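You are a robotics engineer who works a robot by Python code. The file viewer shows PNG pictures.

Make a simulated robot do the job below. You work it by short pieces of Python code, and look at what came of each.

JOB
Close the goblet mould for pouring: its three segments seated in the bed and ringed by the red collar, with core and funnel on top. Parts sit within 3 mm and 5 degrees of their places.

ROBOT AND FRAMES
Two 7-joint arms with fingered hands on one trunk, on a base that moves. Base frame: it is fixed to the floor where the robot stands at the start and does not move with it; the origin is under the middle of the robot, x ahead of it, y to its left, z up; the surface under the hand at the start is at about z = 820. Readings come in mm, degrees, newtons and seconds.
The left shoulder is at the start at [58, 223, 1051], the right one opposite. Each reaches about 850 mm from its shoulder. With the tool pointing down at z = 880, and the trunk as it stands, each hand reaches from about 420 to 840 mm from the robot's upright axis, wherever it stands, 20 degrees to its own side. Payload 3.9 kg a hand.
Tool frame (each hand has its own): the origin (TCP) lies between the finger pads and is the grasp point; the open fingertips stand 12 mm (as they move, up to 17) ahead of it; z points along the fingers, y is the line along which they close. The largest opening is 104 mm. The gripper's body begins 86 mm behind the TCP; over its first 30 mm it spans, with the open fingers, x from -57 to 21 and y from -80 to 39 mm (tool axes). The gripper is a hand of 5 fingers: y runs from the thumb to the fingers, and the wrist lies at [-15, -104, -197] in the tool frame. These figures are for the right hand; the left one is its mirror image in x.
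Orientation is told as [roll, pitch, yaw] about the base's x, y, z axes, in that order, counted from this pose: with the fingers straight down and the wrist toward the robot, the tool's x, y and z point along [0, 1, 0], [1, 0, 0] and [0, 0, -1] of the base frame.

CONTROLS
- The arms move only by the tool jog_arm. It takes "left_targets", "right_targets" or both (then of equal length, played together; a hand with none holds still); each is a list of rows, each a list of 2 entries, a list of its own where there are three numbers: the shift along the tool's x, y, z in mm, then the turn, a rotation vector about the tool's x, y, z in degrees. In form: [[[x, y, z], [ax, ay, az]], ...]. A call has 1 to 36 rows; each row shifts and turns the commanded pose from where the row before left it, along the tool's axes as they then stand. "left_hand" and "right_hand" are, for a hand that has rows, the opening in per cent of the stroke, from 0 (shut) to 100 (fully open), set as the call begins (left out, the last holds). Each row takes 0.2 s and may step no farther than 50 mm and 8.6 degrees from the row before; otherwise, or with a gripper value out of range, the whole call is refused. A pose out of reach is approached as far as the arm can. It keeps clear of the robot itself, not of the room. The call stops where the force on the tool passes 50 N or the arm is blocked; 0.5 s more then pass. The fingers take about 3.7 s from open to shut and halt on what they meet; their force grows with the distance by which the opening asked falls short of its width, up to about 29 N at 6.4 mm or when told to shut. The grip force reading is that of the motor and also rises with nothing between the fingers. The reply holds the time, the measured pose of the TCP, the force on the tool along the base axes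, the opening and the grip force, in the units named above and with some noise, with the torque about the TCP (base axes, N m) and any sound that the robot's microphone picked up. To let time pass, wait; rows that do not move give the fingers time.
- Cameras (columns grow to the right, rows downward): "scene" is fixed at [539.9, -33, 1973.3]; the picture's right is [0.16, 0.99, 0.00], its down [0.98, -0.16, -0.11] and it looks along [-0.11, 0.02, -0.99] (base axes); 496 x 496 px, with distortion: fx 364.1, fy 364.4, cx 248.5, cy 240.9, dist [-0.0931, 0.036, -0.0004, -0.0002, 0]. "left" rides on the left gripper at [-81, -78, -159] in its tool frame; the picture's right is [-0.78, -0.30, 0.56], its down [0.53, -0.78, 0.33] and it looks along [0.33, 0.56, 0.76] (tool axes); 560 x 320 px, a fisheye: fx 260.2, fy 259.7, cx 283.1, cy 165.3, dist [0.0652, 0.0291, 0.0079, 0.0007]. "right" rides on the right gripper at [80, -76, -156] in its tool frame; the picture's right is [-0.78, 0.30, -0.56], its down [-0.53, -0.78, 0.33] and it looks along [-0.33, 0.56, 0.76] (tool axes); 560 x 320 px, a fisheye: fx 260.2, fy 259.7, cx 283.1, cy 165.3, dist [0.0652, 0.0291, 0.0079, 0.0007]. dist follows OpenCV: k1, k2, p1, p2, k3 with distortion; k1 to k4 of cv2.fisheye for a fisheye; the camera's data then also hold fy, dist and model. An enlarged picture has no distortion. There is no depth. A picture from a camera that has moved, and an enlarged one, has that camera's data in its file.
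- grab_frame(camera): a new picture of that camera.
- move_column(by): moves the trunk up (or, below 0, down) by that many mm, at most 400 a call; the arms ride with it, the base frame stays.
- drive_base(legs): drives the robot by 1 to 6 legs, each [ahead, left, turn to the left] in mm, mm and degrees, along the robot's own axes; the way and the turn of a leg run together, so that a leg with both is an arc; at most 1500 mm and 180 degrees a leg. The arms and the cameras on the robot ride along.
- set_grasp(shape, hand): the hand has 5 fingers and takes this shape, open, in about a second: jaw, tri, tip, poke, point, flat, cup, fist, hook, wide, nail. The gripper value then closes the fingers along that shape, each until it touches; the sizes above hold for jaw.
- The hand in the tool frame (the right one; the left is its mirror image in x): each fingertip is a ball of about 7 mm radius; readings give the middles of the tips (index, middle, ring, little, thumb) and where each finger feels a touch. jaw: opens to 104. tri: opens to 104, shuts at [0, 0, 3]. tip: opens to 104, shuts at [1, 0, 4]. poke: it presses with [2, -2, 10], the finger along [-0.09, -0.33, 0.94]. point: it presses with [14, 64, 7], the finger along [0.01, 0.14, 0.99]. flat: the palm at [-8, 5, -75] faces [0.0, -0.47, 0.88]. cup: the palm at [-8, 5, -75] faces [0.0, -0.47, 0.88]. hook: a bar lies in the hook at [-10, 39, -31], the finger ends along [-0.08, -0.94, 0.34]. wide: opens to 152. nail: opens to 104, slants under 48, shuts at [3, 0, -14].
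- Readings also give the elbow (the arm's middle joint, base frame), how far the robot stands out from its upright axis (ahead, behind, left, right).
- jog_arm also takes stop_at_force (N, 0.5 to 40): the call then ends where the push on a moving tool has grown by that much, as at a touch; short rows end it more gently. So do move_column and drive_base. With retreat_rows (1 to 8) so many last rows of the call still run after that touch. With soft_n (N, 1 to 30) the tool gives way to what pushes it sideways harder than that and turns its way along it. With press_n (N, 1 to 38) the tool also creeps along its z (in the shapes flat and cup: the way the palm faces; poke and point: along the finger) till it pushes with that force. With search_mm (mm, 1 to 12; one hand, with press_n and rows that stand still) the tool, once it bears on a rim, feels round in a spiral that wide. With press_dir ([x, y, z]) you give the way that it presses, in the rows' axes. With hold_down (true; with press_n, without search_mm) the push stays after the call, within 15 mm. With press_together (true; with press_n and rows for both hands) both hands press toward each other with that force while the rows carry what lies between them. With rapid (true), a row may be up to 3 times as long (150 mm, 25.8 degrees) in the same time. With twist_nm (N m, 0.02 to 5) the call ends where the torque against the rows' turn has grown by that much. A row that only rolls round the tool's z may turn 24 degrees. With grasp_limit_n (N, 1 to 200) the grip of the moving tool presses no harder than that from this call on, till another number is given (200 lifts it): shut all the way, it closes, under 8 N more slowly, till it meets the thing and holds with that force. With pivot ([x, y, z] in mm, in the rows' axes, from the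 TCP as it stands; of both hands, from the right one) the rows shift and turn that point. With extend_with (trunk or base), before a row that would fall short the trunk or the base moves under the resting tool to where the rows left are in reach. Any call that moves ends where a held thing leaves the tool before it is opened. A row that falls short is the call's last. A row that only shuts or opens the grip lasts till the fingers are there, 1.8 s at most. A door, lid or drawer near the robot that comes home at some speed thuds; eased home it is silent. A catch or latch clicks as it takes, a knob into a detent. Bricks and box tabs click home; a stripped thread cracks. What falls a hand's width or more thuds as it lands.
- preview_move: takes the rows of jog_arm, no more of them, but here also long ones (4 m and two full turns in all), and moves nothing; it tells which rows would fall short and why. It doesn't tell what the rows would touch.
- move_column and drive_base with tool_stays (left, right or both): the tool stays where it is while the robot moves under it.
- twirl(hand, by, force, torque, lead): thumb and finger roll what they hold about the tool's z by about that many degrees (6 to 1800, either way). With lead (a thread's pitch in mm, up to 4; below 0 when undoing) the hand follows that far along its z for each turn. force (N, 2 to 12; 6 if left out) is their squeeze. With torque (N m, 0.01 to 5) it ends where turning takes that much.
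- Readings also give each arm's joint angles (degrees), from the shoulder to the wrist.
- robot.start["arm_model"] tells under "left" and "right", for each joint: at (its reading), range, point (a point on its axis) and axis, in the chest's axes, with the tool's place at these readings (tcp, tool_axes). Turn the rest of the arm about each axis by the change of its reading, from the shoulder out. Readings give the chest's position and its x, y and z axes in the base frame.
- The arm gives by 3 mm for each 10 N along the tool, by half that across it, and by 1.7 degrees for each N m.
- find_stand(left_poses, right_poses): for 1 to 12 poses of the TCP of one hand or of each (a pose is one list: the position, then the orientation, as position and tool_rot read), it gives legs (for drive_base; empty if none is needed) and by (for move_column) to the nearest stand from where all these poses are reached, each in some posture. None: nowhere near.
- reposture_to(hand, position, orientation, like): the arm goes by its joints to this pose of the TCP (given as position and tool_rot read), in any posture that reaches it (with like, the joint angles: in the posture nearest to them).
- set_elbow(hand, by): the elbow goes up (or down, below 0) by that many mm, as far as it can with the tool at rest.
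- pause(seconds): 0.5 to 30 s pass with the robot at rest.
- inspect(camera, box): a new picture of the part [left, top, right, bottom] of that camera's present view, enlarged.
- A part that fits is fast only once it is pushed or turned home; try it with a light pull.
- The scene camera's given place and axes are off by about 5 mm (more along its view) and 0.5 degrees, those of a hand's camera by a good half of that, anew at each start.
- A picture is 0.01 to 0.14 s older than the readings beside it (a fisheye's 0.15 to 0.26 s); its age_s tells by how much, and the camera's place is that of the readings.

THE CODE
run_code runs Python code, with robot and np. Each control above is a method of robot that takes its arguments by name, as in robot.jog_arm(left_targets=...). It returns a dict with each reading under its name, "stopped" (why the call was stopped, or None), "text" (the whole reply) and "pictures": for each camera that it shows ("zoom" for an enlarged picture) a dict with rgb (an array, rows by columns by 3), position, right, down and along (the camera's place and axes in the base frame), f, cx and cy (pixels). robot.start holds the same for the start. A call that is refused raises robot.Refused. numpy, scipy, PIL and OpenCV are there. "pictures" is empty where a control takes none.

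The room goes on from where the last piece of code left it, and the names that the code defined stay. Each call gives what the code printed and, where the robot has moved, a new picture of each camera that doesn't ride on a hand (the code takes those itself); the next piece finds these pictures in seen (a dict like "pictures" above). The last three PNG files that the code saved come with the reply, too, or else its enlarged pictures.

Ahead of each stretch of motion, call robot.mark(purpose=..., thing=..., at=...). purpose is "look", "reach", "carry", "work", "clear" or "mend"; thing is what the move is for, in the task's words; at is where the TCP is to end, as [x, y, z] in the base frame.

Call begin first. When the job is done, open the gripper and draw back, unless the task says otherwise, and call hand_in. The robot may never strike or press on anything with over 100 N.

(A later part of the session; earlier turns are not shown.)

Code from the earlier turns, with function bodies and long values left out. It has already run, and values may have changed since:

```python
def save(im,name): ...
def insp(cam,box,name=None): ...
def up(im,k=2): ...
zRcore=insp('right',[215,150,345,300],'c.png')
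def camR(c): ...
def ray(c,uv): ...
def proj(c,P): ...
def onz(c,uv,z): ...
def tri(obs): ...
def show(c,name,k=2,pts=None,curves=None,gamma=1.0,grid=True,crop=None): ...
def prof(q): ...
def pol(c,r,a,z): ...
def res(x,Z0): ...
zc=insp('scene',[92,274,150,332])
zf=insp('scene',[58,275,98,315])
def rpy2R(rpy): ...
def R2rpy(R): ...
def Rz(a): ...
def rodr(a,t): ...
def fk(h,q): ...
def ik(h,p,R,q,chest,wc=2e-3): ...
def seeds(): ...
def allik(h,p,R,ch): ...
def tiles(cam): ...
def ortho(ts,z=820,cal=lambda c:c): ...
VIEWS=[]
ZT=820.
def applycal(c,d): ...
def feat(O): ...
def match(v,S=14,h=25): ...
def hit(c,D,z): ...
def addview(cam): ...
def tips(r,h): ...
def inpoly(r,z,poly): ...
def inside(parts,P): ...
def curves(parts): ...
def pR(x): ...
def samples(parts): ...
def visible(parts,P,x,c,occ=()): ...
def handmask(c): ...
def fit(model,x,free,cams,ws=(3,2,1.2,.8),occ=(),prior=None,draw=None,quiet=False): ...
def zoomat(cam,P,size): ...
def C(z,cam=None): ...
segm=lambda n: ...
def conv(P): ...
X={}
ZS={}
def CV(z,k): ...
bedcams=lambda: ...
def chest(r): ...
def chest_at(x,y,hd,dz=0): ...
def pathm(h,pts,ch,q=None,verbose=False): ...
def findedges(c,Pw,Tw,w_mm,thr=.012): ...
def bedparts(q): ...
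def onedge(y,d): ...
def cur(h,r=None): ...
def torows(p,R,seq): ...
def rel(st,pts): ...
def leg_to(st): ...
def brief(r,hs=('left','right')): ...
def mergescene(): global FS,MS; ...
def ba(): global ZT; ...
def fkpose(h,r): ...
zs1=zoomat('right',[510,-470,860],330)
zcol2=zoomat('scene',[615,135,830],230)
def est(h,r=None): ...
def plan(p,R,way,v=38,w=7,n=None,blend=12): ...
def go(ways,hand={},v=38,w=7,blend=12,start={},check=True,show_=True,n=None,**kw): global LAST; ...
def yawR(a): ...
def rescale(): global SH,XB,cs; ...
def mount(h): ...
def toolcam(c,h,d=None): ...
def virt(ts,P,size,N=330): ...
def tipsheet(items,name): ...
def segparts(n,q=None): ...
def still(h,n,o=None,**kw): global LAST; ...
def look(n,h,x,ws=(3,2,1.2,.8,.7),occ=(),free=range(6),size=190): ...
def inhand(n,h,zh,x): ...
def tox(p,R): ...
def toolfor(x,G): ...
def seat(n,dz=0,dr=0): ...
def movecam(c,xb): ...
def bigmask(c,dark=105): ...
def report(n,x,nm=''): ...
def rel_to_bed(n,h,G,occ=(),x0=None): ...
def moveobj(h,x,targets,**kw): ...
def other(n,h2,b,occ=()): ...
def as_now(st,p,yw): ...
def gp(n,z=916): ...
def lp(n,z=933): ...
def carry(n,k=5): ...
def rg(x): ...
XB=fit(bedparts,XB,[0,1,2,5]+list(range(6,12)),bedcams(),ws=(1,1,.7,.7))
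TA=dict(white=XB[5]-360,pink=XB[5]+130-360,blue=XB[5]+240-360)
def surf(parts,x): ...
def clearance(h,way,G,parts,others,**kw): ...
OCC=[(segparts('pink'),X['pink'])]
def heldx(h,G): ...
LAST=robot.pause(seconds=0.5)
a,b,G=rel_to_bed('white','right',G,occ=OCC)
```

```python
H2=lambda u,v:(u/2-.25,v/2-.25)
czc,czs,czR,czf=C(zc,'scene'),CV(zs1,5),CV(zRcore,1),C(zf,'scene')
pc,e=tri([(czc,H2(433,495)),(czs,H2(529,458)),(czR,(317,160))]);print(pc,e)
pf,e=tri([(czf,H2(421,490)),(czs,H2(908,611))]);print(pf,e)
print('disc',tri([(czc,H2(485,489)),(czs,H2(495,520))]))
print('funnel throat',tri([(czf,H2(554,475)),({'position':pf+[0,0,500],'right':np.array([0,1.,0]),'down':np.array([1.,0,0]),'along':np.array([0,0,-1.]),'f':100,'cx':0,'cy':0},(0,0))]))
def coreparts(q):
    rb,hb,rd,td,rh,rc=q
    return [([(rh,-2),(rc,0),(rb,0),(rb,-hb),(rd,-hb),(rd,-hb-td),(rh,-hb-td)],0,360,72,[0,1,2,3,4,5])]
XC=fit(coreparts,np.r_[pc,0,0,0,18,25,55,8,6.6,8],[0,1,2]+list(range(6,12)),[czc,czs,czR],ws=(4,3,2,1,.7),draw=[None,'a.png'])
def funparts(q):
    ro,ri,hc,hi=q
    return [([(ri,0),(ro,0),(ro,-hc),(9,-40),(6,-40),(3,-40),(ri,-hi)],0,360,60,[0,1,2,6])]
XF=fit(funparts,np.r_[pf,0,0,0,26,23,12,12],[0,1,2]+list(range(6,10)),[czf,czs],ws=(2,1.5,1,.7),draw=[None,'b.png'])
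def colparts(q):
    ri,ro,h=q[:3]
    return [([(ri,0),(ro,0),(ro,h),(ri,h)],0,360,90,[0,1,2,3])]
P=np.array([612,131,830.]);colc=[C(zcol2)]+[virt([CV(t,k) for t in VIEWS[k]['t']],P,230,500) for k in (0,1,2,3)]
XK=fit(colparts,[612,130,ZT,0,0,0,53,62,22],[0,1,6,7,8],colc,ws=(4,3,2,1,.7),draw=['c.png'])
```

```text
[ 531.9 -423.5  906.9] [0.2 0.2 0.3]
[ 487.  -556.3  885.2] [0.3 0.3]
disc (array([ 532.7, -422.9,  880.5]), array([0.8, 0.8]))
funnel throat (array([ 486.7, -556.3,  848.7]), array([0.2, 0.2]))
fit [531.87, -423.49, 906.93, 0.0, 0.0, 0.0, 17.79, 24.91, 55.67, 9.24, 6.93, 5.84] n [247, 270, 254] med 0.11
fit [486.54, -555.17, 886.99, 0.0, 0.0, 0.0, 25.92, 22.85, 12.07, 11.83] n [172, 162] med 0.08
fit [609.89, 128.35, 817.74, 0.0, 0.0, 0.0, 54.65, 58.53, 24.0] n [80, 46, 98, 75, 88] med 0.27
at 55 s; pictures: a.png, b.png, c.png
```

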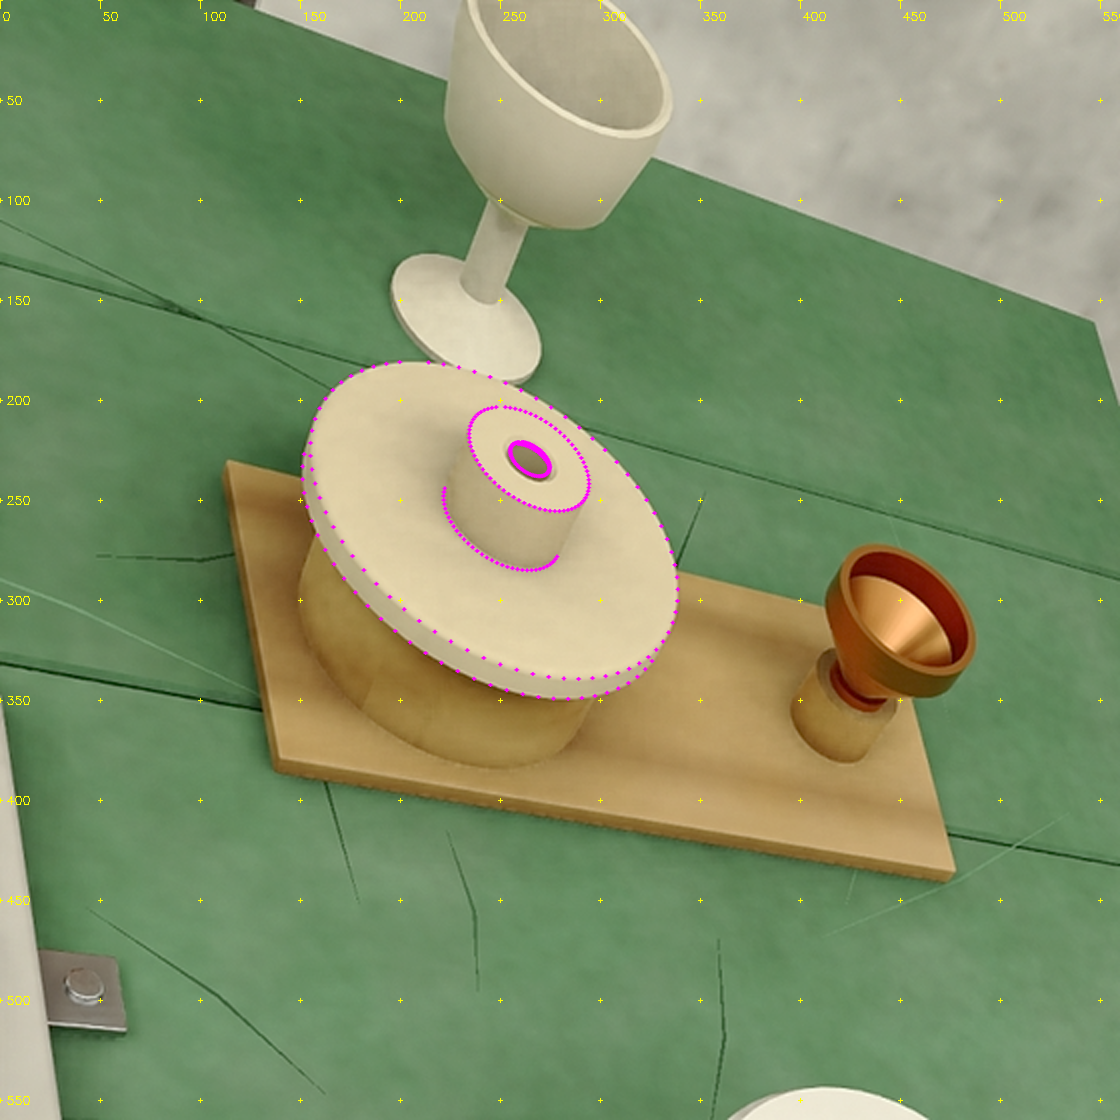

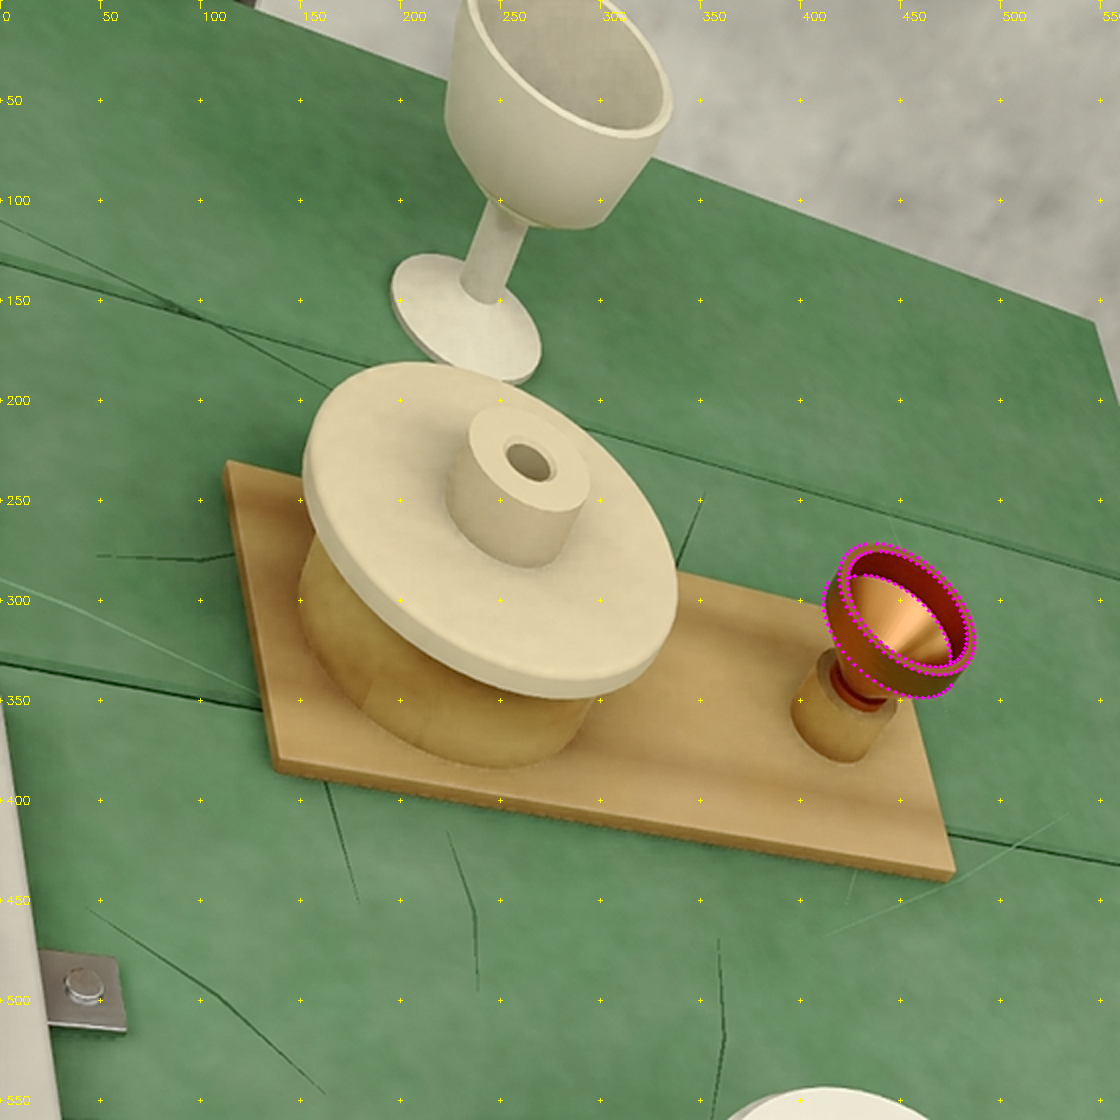

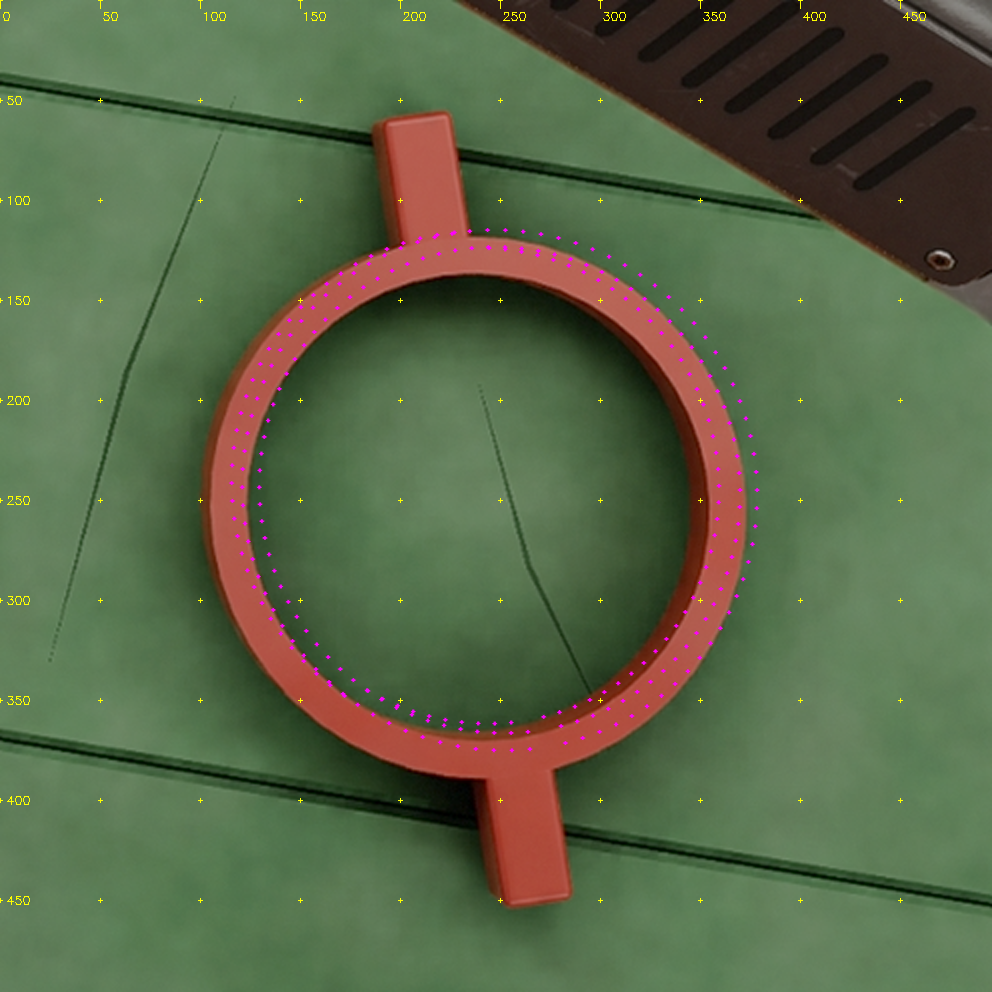

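```python
p0=onz(colc[0],H2(478,507),ZT+25);print(p0)
XK=fit(colparts,[p0[0],p0[1],ZT,0,0,0,53,61,25],[0,1,6,7,8],colc,ws=(3,2,1,.7),draw=['a.png','b.png','c.png'])
for u in [(386,120),(449,112),(508,906),(572,897),(402,243),(468,235)]: print(onz(colc[0],H2(*u),ZT+XK[8])-XK[:3])
for yw,z in ((-50,970),(-35,970),(-35,1000),(-25,1000)):
    p,R=est('right');hv=(np.r_[XC[:2],z],yawR(yw))
    rs=[(p+[0,0,50],R),(np.array([480,-290,990.]),yawR(-105)),hv,hv,hv,hv];pl,Rl=est('left')
    ls=[(pl,Rl)]*3+[(pol(XB,100,TA['blue'],965),yawR(TA['blue'])),(lp('blue',955)[0],yawR(TA['blue'])),(lp('blue',930)[0],yawR(TA['blue']))]
    print(yw,z,robot.preview_move(right_targets=torows(p,R,rs),left_targets=torows(pl,Rl,ls))['text'].split('\n')[0])
```

```text
[613.2 122.7 842.7]
fit [612.86, 122.86, 817.74, 0.0, 0.0, 0.0, 52.49, 60.9, 23.6] n [239, 158, 209, 247, 221] med 0.07
[-89.4  -4.5  23.6]
[-88.8  10.1  23.6]
[88.9 -9.8 23.6]
[89.4  4.8 23.6]
[-61.2  -6.1  23.6]
[-60.4   9.2  23.6]
-50 970 every row is in reach
-35 970 every row is in reach
-35 1000 every row is in reach
-25 1000 every row is in reach
at 55 s; pictures: scene, a.png, b.png, c.png
```

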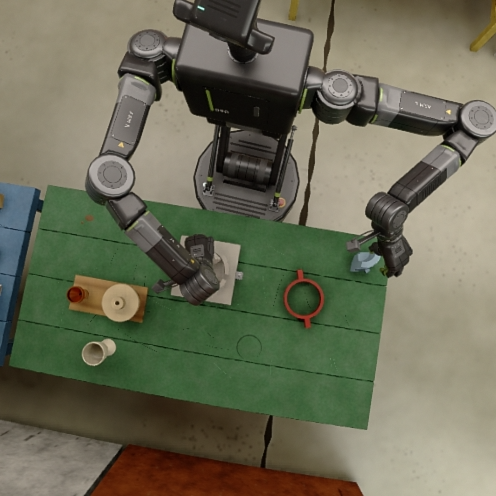

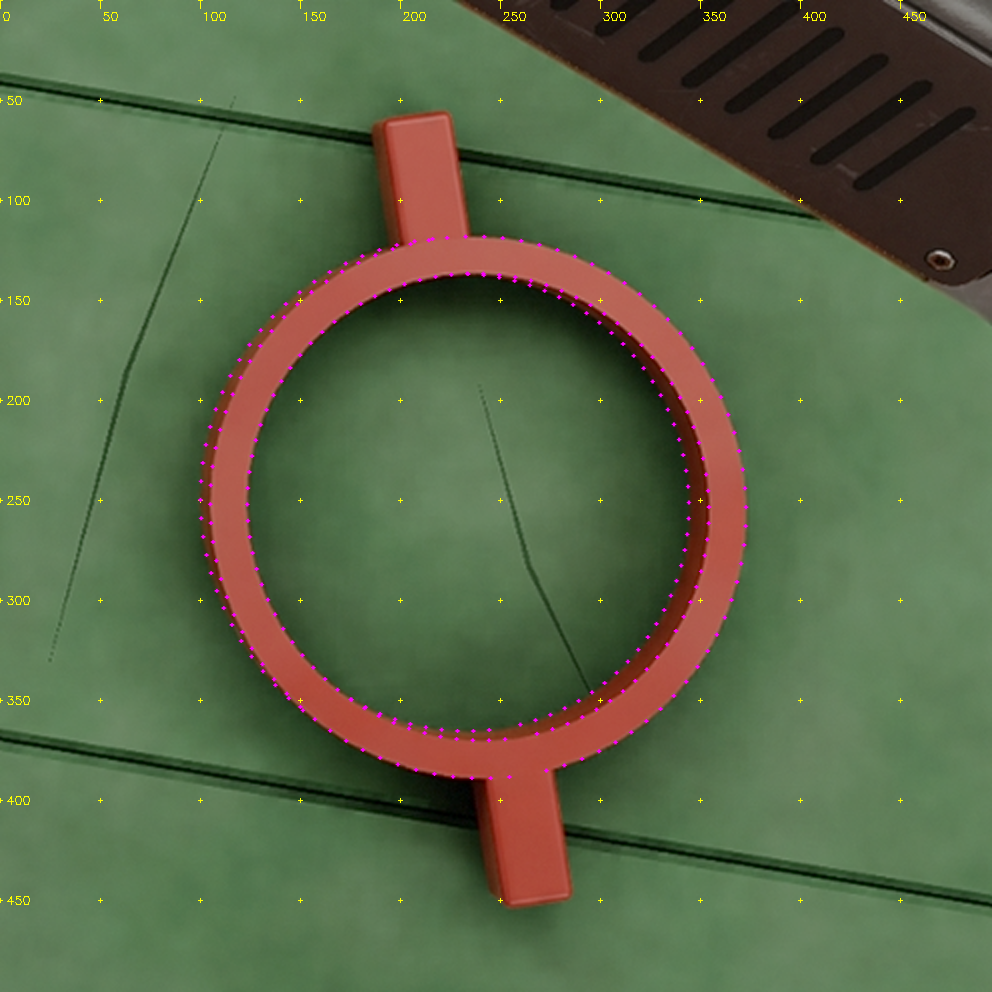

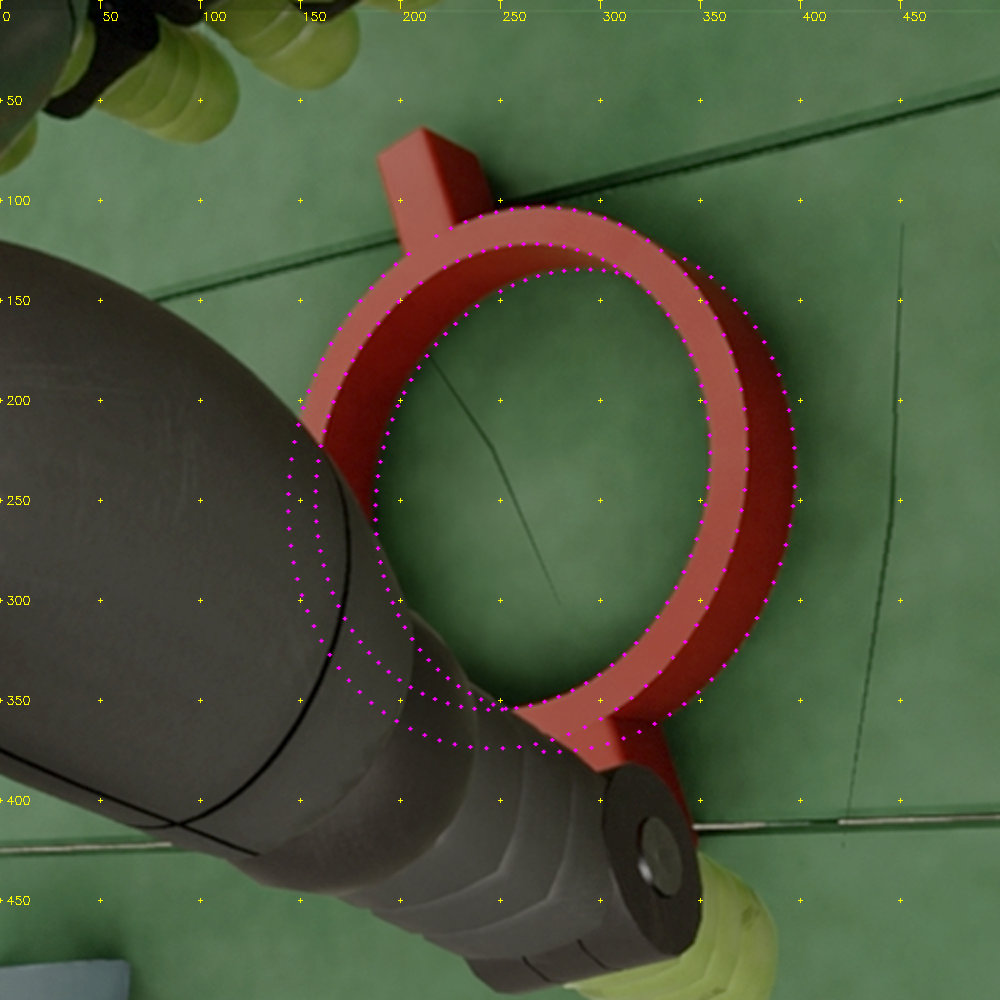

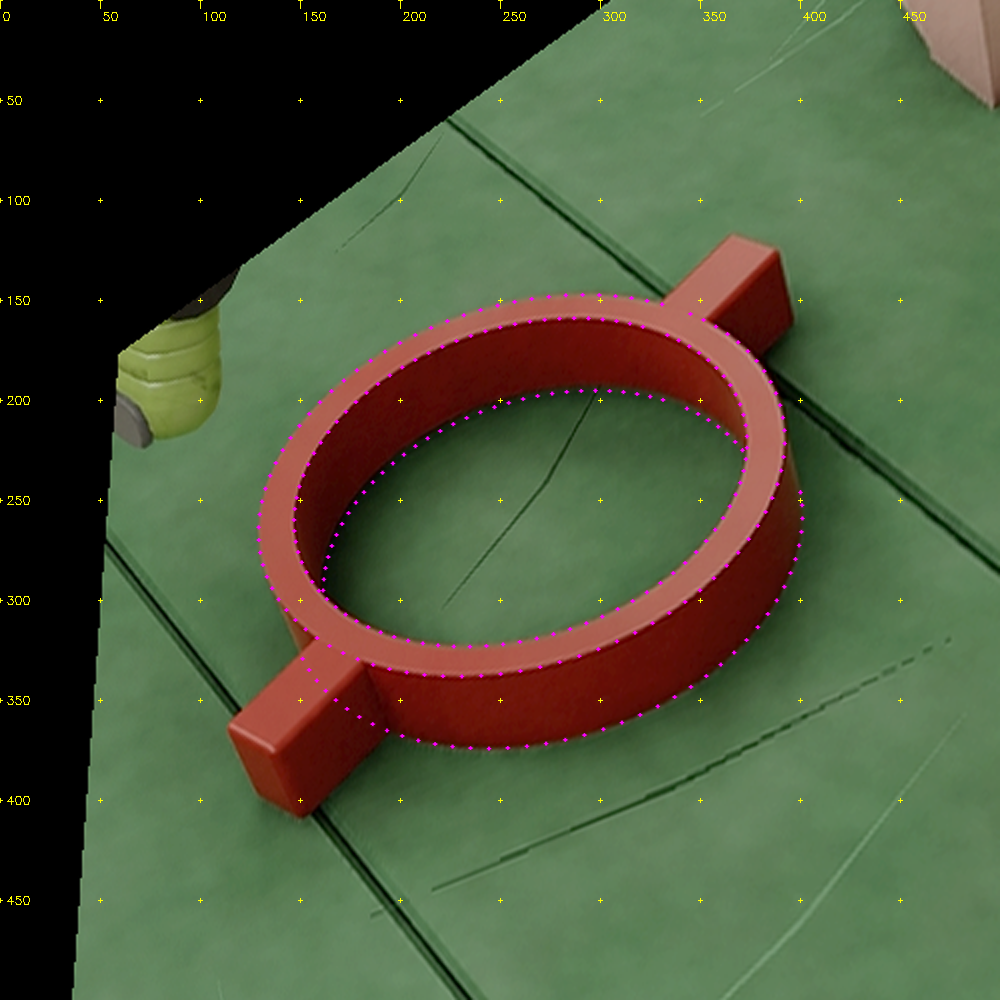

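```python
hv=(np.r_[XC[:2],985],yawR(-35))
robot.mark(purpose='clear',thing='white mould segment',at=hv[0].round().tolist())
still('right',1,38)
p,R=est('right');go({'right':[(p+[0,0,58],R),hv]},w=8)
zt=C(zoomat('scene',XB[:3]+[0,0,50],220))
X['white']=fit(segm('white'),seat('white',0,.7),[0,1,5],[zt],ws=(2,1.5,1,.7),draw=['a.png'],occ=OCC);report('white',X['white'])
X['pink']=fit(segm('pink'),X['pink'],[0,1,5],[zt],ws=(1.5,1,.7),occ=[(segparts('white'),X['white'])]);report('pink',X['pink'])
OCC=[(segparts(n),X[n]) for n in ('pink','white')]
brief(LAST,['left']);print(est('left')[0])
zbl=zoomat('left',pol(X['blue'],30,26,890),190);xx=fit(segm('blue'),X['blue'],[0,1,2,5],[C(zbl)],ws=(3,2,1.5,1,.7),draw=['b.png']);print(inhand('blue','left',zbl,xx)[0])
X['blue'][2]=ZT;X['blue']=fit(segm('blue'),X['blue'],[0,1,5],[C(ZS['blue'])],ws=(2,1.5,1,.7));print(gp('blue'))
```

```text
t 56.9 stopped None ["right joints allow a turn about the tool's z of: [130.0, -210.0]", 'robot x, y, heading: [39.2, 36.7, -23.4]']
  right position=[431.1, -163.8, 929.6] tool_rot=[-0.2, 3.1, -178.5] ft_force=[0.2, 0.3, 0.2] mean force=[-0.19, 0.03, -0.02] wrist_torque=[-0.03, -0.02, 0.04] grip_width=39.1 grasp_force=0.0 fingertips=[[7.9, 26.3, 4.1], [-8.8, 25.8, 4.0], [-24.7, -7.3, -56.8], [-37.1, -8.6, -62.0], [-0.8, -28.3, 3.0]] joint angles=[102.1, 1.3, -116.6, 64.3, -50.7, 100.3, 30.9] elbow=[271.1, -294.3, 1224.2]
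t 61.9 stopped None ["right joints allow a turn about the tool's z of: [80.0, -30.0]", 'robot x, y, heading: [39.2, 36.7, -23.4]']
  right position=[536.4, -425.5, 985.8] tool_rot=[0.3, 0.3, -34.8] ft_force=[0.5, 0.5, 0.5] wrist_torque=[0.01, 0.02, 0.0] grip_width=39.1 grasp_force=0.1 fingertips=[[7.9, 26.3, 4.1], [-8.8, 25.8, 4.0], [-24.4, -6.6, -55.8], [-37.1, -8.6, -62.0], [-0.8, -28.3, 3.0]] joint angles=[111.4, 33.5, -121.0, 78.4, -103.7, 53.6, -115.2] elbow=[154.2, -437.8, 1260.5]
  est [array([ 537.9, -426.3,  986.3])]
fit [474.03, -160.89, 833.03, 0.0, 0.0, -178.87] n [207] med 0.07
 radial,tang,z [0.6, -0.2, 0.0] key [0.6, -0.01, 0.0] tilt [0.0, 0.0] dyaw 0.17
fit [475.6, -161.34, 833.01, 0.0, 0.0, -48.97] n [208] med 0.04
 radial,tang,z [0.83, 0.58, -0.02] key [0.83, 0.66, -0.02] tilt [0.0, 0.0] dyaw 0.07
t 61.9 stopped None ["right joints allow a turn about the tool's z of: [80.0, -30.0]", 'robot x, y, heading: [39.2, 36.7, -23.4]']
  left position=[536.5, 320.8, 993.5] tool_rot=[0.1, -0.1, 25.8] ft_force=[1.0, 0.0, -0.9] wrist_torque=[0.01, 0.04, 0.02] grip_width=42.4 grasp_force=0.1 fingertips=[[-8.5, 28.4, 3.6], [8.2, 27.7, 3.5], [25.3, -6.5, -55.7], [36.4, -7.5, -62.4], [-0.1, -29.4, 3.7]] joint angles=[92.9, 95.5, -86.9, 131.8, -124.4, 89.5, -95.4] elbow=[267.6, 537.7, 1176.7]
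[538.6 324.2 993. ]
fit [501.72, 309.94, 817.92, 0.0, 0.0, 25.55] n [169] med 0.03
[  3.1 -36.8 176.6]
fit [501.88, 308.87, 817.74, 0.0, 0.0, 25.67] n [222] med 0.03
(array([539.3, 326.8, 916. ]), np.float64(25.666606925023874))
at 62 s; pictures: scene, a.png, b.png
```

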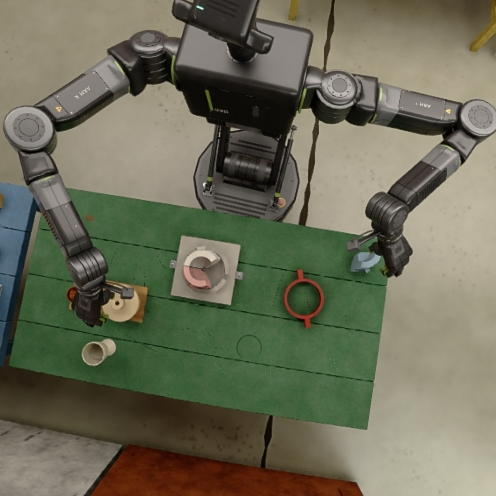

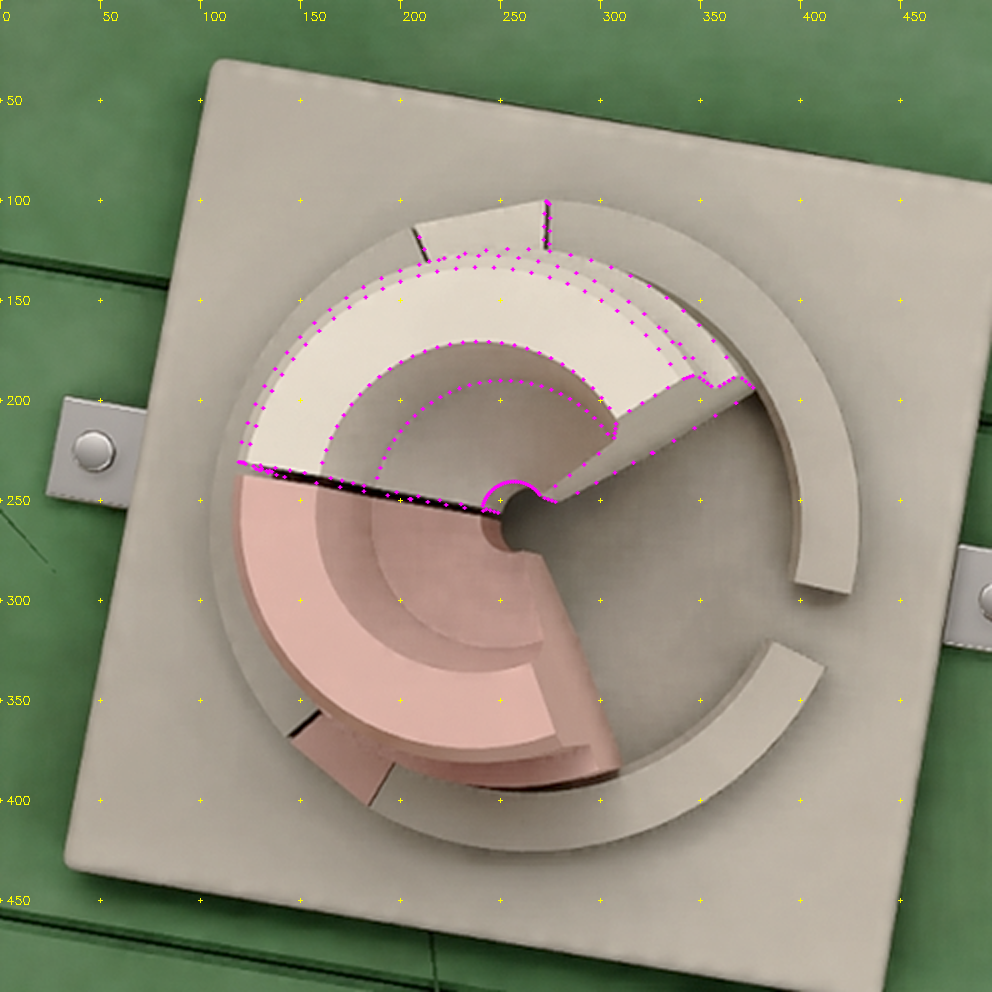

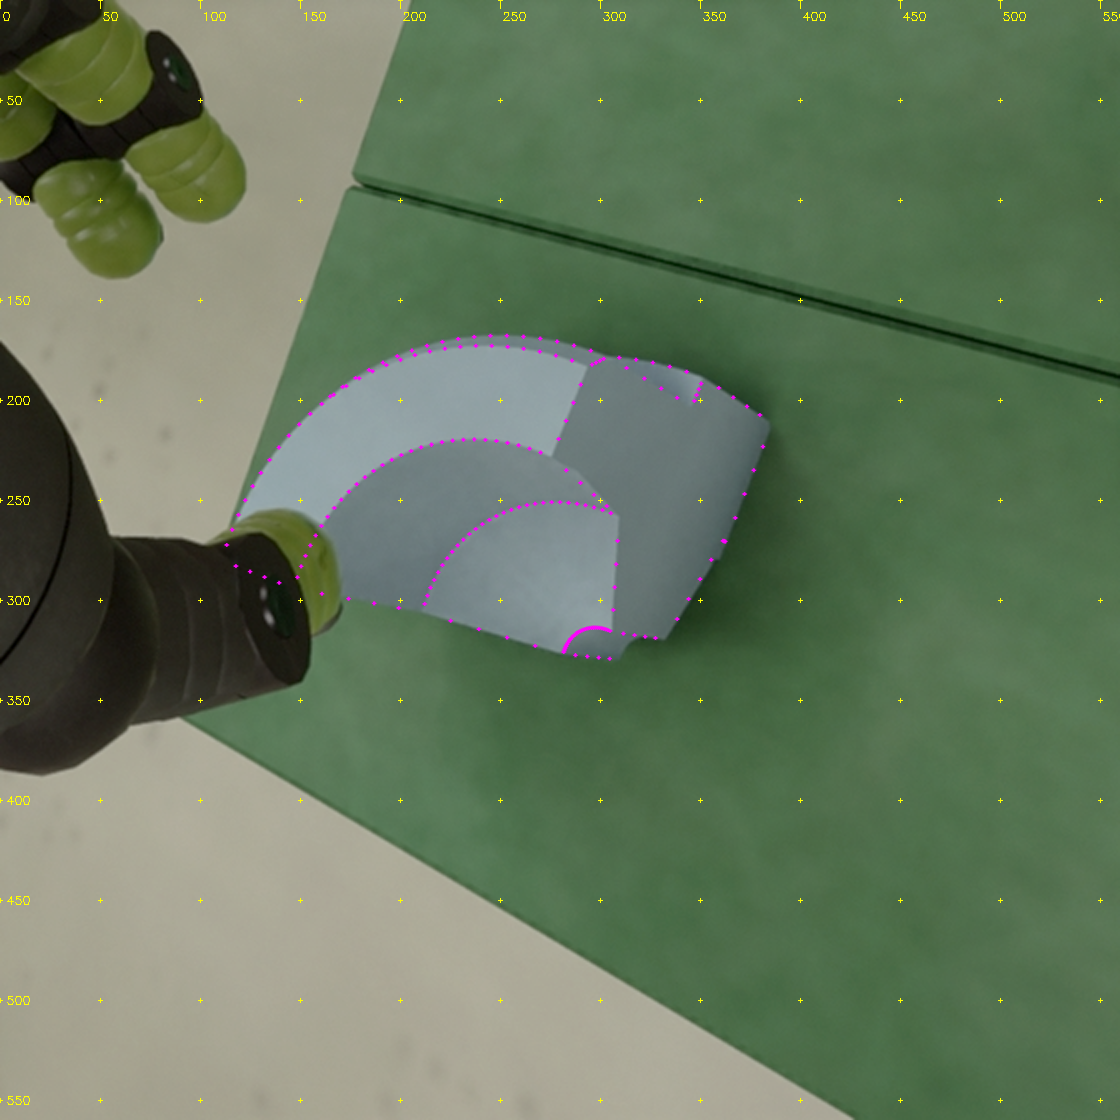

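```python
def est(h,r=None): return cur(h,r)
g=np.array([539.3,326.0,915.2]);yw=X['blue'][5]
robot.mark(purpose='reach',thing='blue mould segment',at=g.round().tolist())
r=go({'left':[(g+[0,0,30],yawR(yw)),(g,yawR(yw))]},v=14,blend=6)
if not r['stopped']: still('left',3,0,grasp_limit_n=21)
a,b,zh,zs=look('blue','left',X['blue']);G=inhand('blue','left',zh,a);print(G[0])
```

```text
t 64.4 stopped None ["left joints allow a turn about the tool's z of: [50.0, -290.0]", 'robot x, y, heading: [39.2, 36.7, -23.4]']
  left position=[539.2, 325.5, 915.8] tool_rot=[0.1, -0.1, 25.8] ft_force=[-0.3, -0.6, 0.1] wrist_torque=[0.02, 0.01, 0.0] grip_width=42.4 grasp_force=0.0 fingertips=[[-8.5, 28.4, 3.6], [8.2, 27.7, 3.5], [25.3, -6.5, -55.7], [36.4, -7.5, -62.4], [-0.1, -29.4, 3.7]] joint angles=[83.1, 94.8, -94.7, 130.1, -136.2, 78.3, -87.2] elbow=[268.0, 537.0, 1175.1]
  est [array([539.2, 325.5, 915.8])]
t 66.8 stopped None ["left joints allow a turn about the tool's z of: [50.0, -290.0]", 'robot x, y, heading: [39.2, 36.7, -23.4]']
  left position=[539.4, 325.6, 915.8] tool_rot=[0.1, -0.1, 25.8] ft_force=[0.5, 0.0, -0.4] mean force=[0.18, 0.04, 0.1] wrist_torque=[0.0, -0.01, 0.02] grip_width=14.1 grasp_force=21.0 fingertips=[[-8.3, 14.7, 3.7], [8.6, 15.4, 4.2], [23.4, -7.2, -62.8], [36.3, -8.4, -68.4], [-0.1, -13.2, 1.8]] touch=[[-8.2, 10.8, 4.2], [9.0, 11.2, 3.4], None, None, [0.1, -8.6, 3.5]] joint angles=[83.1, 94.8, -94.7, 130.1, -136.3, 78.3, -87.2] elbow=[268.0, 537.0, 1175.1]
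fit [502.24, 307.94, 817.04, 0.22, -0.55, 26.69] n [120] med 0.03
fit [502.08, 308.07, 819.07, 0.23, -0.51, 26.78] n [138] med 0.03
[ -0.8 -40.5  99. ]
at 67 s; pictures: scene, a.png, b.png
```

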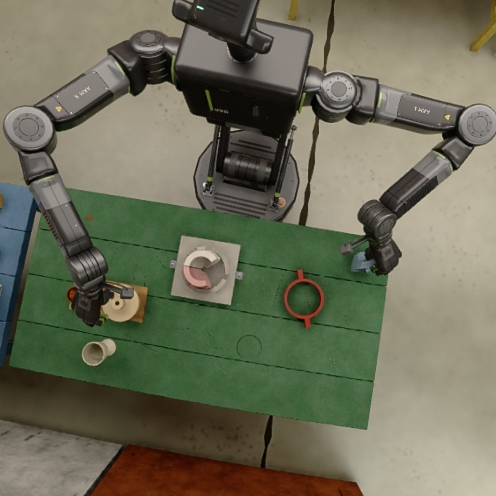

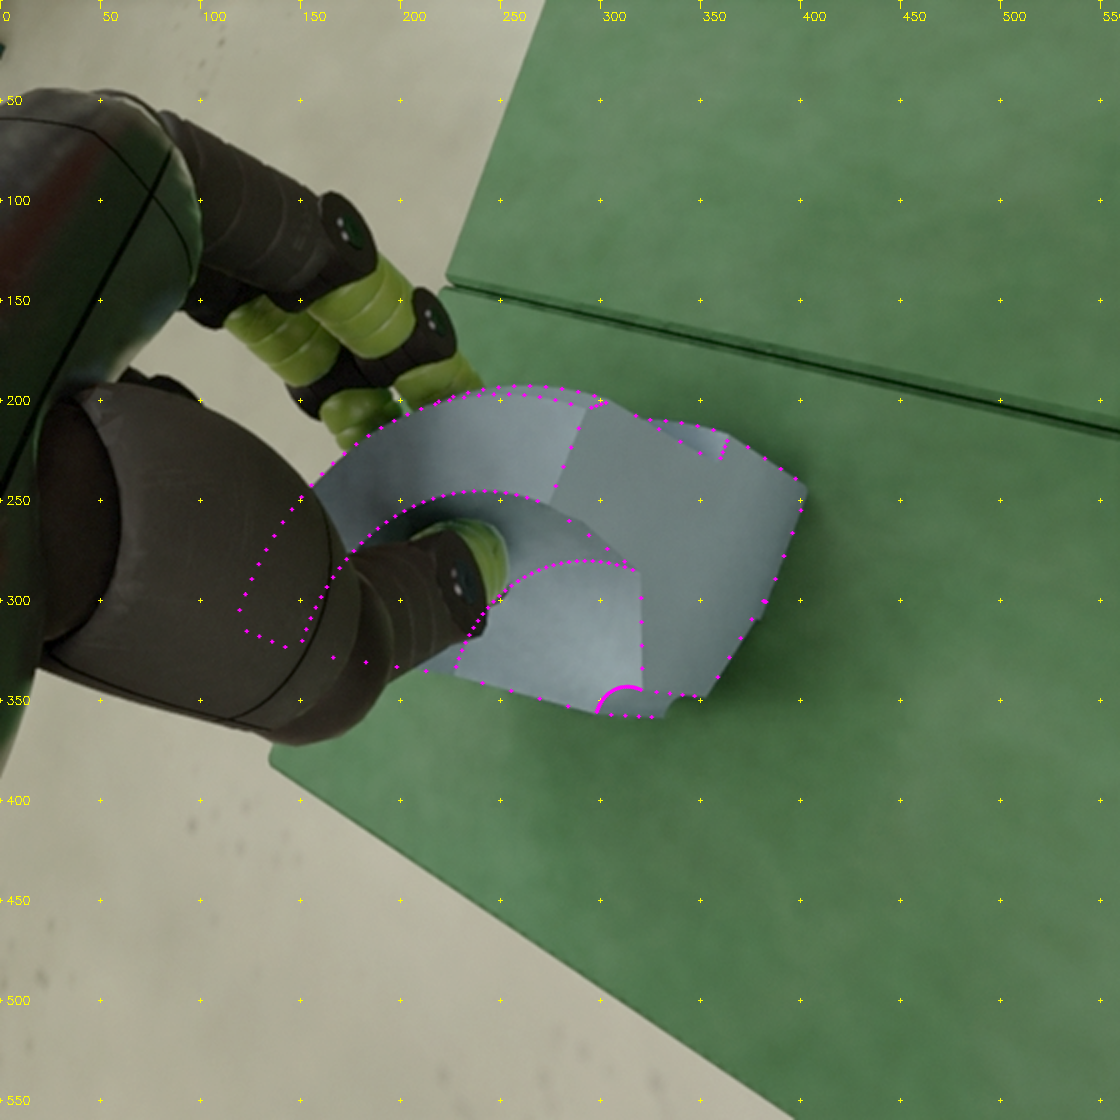

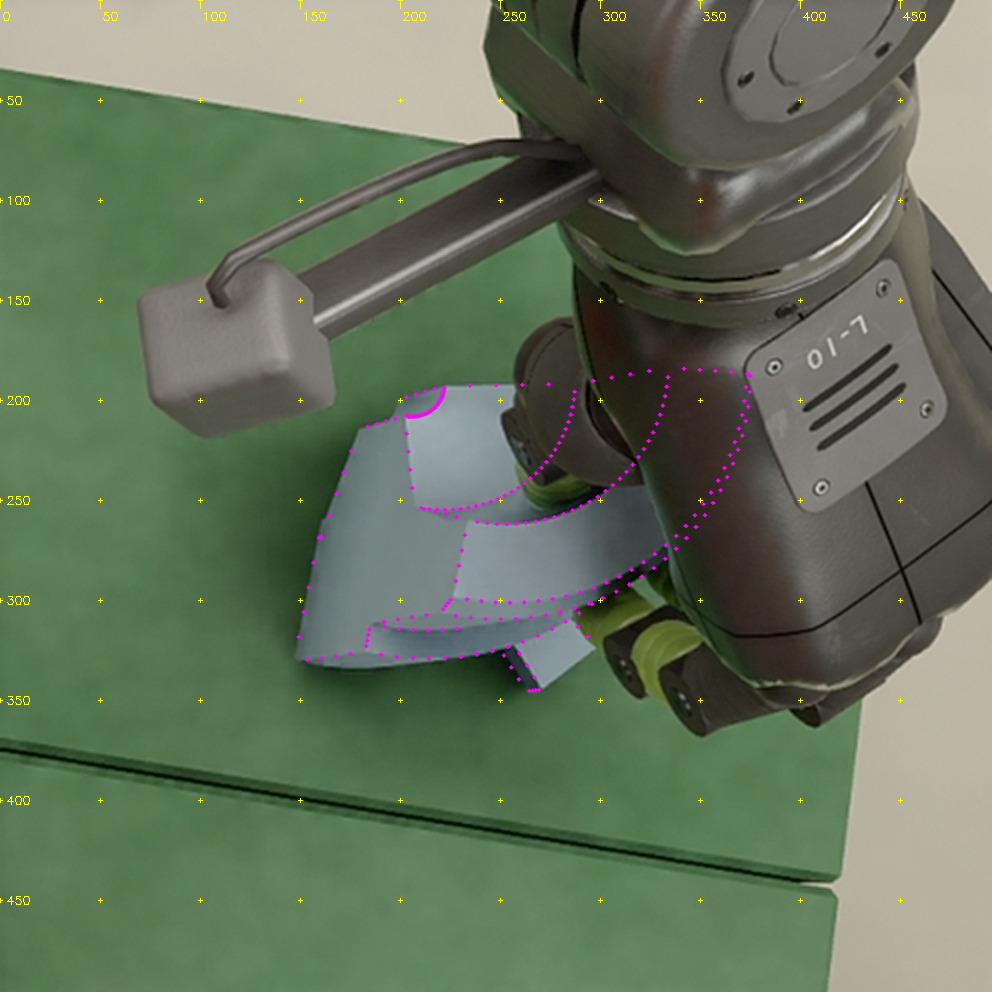

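```python
def go(ways,hand={},v=38,w=7,blend=12,start={},check=True,show_=True,n=None,tail=0,**kw):
    global LAST
    st={h:start.get(h) or est(h) for h in ways}
    n=n or max(len(plan(*st[h],ways[h],v,w,None,blend)) for h in ways)
    a={h+'_targets':torows(*st[h],plan(*st[h],ways[h],v,w,n,blend))+[[[0,0,0],[0,0,0]]]*tail for h in ways}
    if check:
        t=robot.preview_move(**a)['text']
        if not t.startswith('every row'): print(t);raise Exception('preview')
    LAST=robot.jog_arm(**a,**{h+'_hand':o for h,o in hand.items()},**kw)
    if show_: brief(LAST,list(ways))
    return LAST
G2=(G[0]+[0,0,1.5],G[1]);p,R=est('left')
way=[(p+[0,0,52],R),toolfor(seat('blue',31,75),G2),toolfor(seat('blue',21,9),G2)]
print(clearance('left',way,G2,segparts('blue'),OCC+[(bedparts(XB[6:]),XB),(colparts(XK[6:]),XK)],v=26,w=7))
robot.mark(purpose='carry',thing='blue mould segment',at=lp('blue')[0].round().tolist())
go({'left':way},v=26,w=7,tail=2)
a,b,G=rel_to_bed('blue','left',G2,occ=OCC);print(G[0])
```

```text
[111, 111, 109, 91, 70, 51, 35, 26, 25, 25, 24, 24, 25, 28, 41, 58, 51, 36, 19, 13, 10, 8]
t 72.6 stopped None ["left joints allow a turn about the tool's z of: [130.0, -220.0]", 'robot x, y, heading: [39.2, 36.7, -23.4]']
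  left position=[496.6, -115.8, 956.8] tool_rot=[-0.2, 0.9, 59.9] ft_force=[0.5, 0.2, -2.3] mean force=[0.11, -0.13, -2.1] wrist_torque=[0.02, -0.02, 0.02] grip_width=14.0 grasp_force=20.8 fingertips=[[-7.6, 13.8, 3.0], [7.6, 15.3, 4.0], [24.7, -4.0, -65.1], [37.1, -6.1, -70.8], [1.4, -14.5, 3.3]] touch=[[-7.8, 9.1, 4.3], [8.4, 10.6, 3.6], None, None, [1.0, -9.0, 3.7]] joint angles=[106.1, 1.0, -112.8, 78.5, -86.2, 104.4, -24.6] elbow=[434.7, 97.3, 1247.1]
fit [473.34, -151.05, 856.59, -0.83, 0.64, 56.54] n [41] med 0.13
fit [476.37, -162.18, 832.69, 0.0, 0.0, 180.94, 58.61, 60.79, 73.8, 12.32, 3.19, 0.73] n [129] med 0.09
fit [470.94, -149.78, 856.1, -1.11, 1.17, 56.66] n [38, 10] med 0.16
hand radial,tang,z [8.26, 8.06, 23.91] key [8.06, 3.08, 22.72] tilt [-0.83, 0.64] dyaw -4.40
both radial,tang,z [8.1, 8.71, 23.07] key [7.89, 3.84, 21.28] tilt [-1.11, 1.17] dyaw -4.30
[  3.2 -40.8 101.8]
at 73 s; pictures: scene, c.png, a.png, b.png
```

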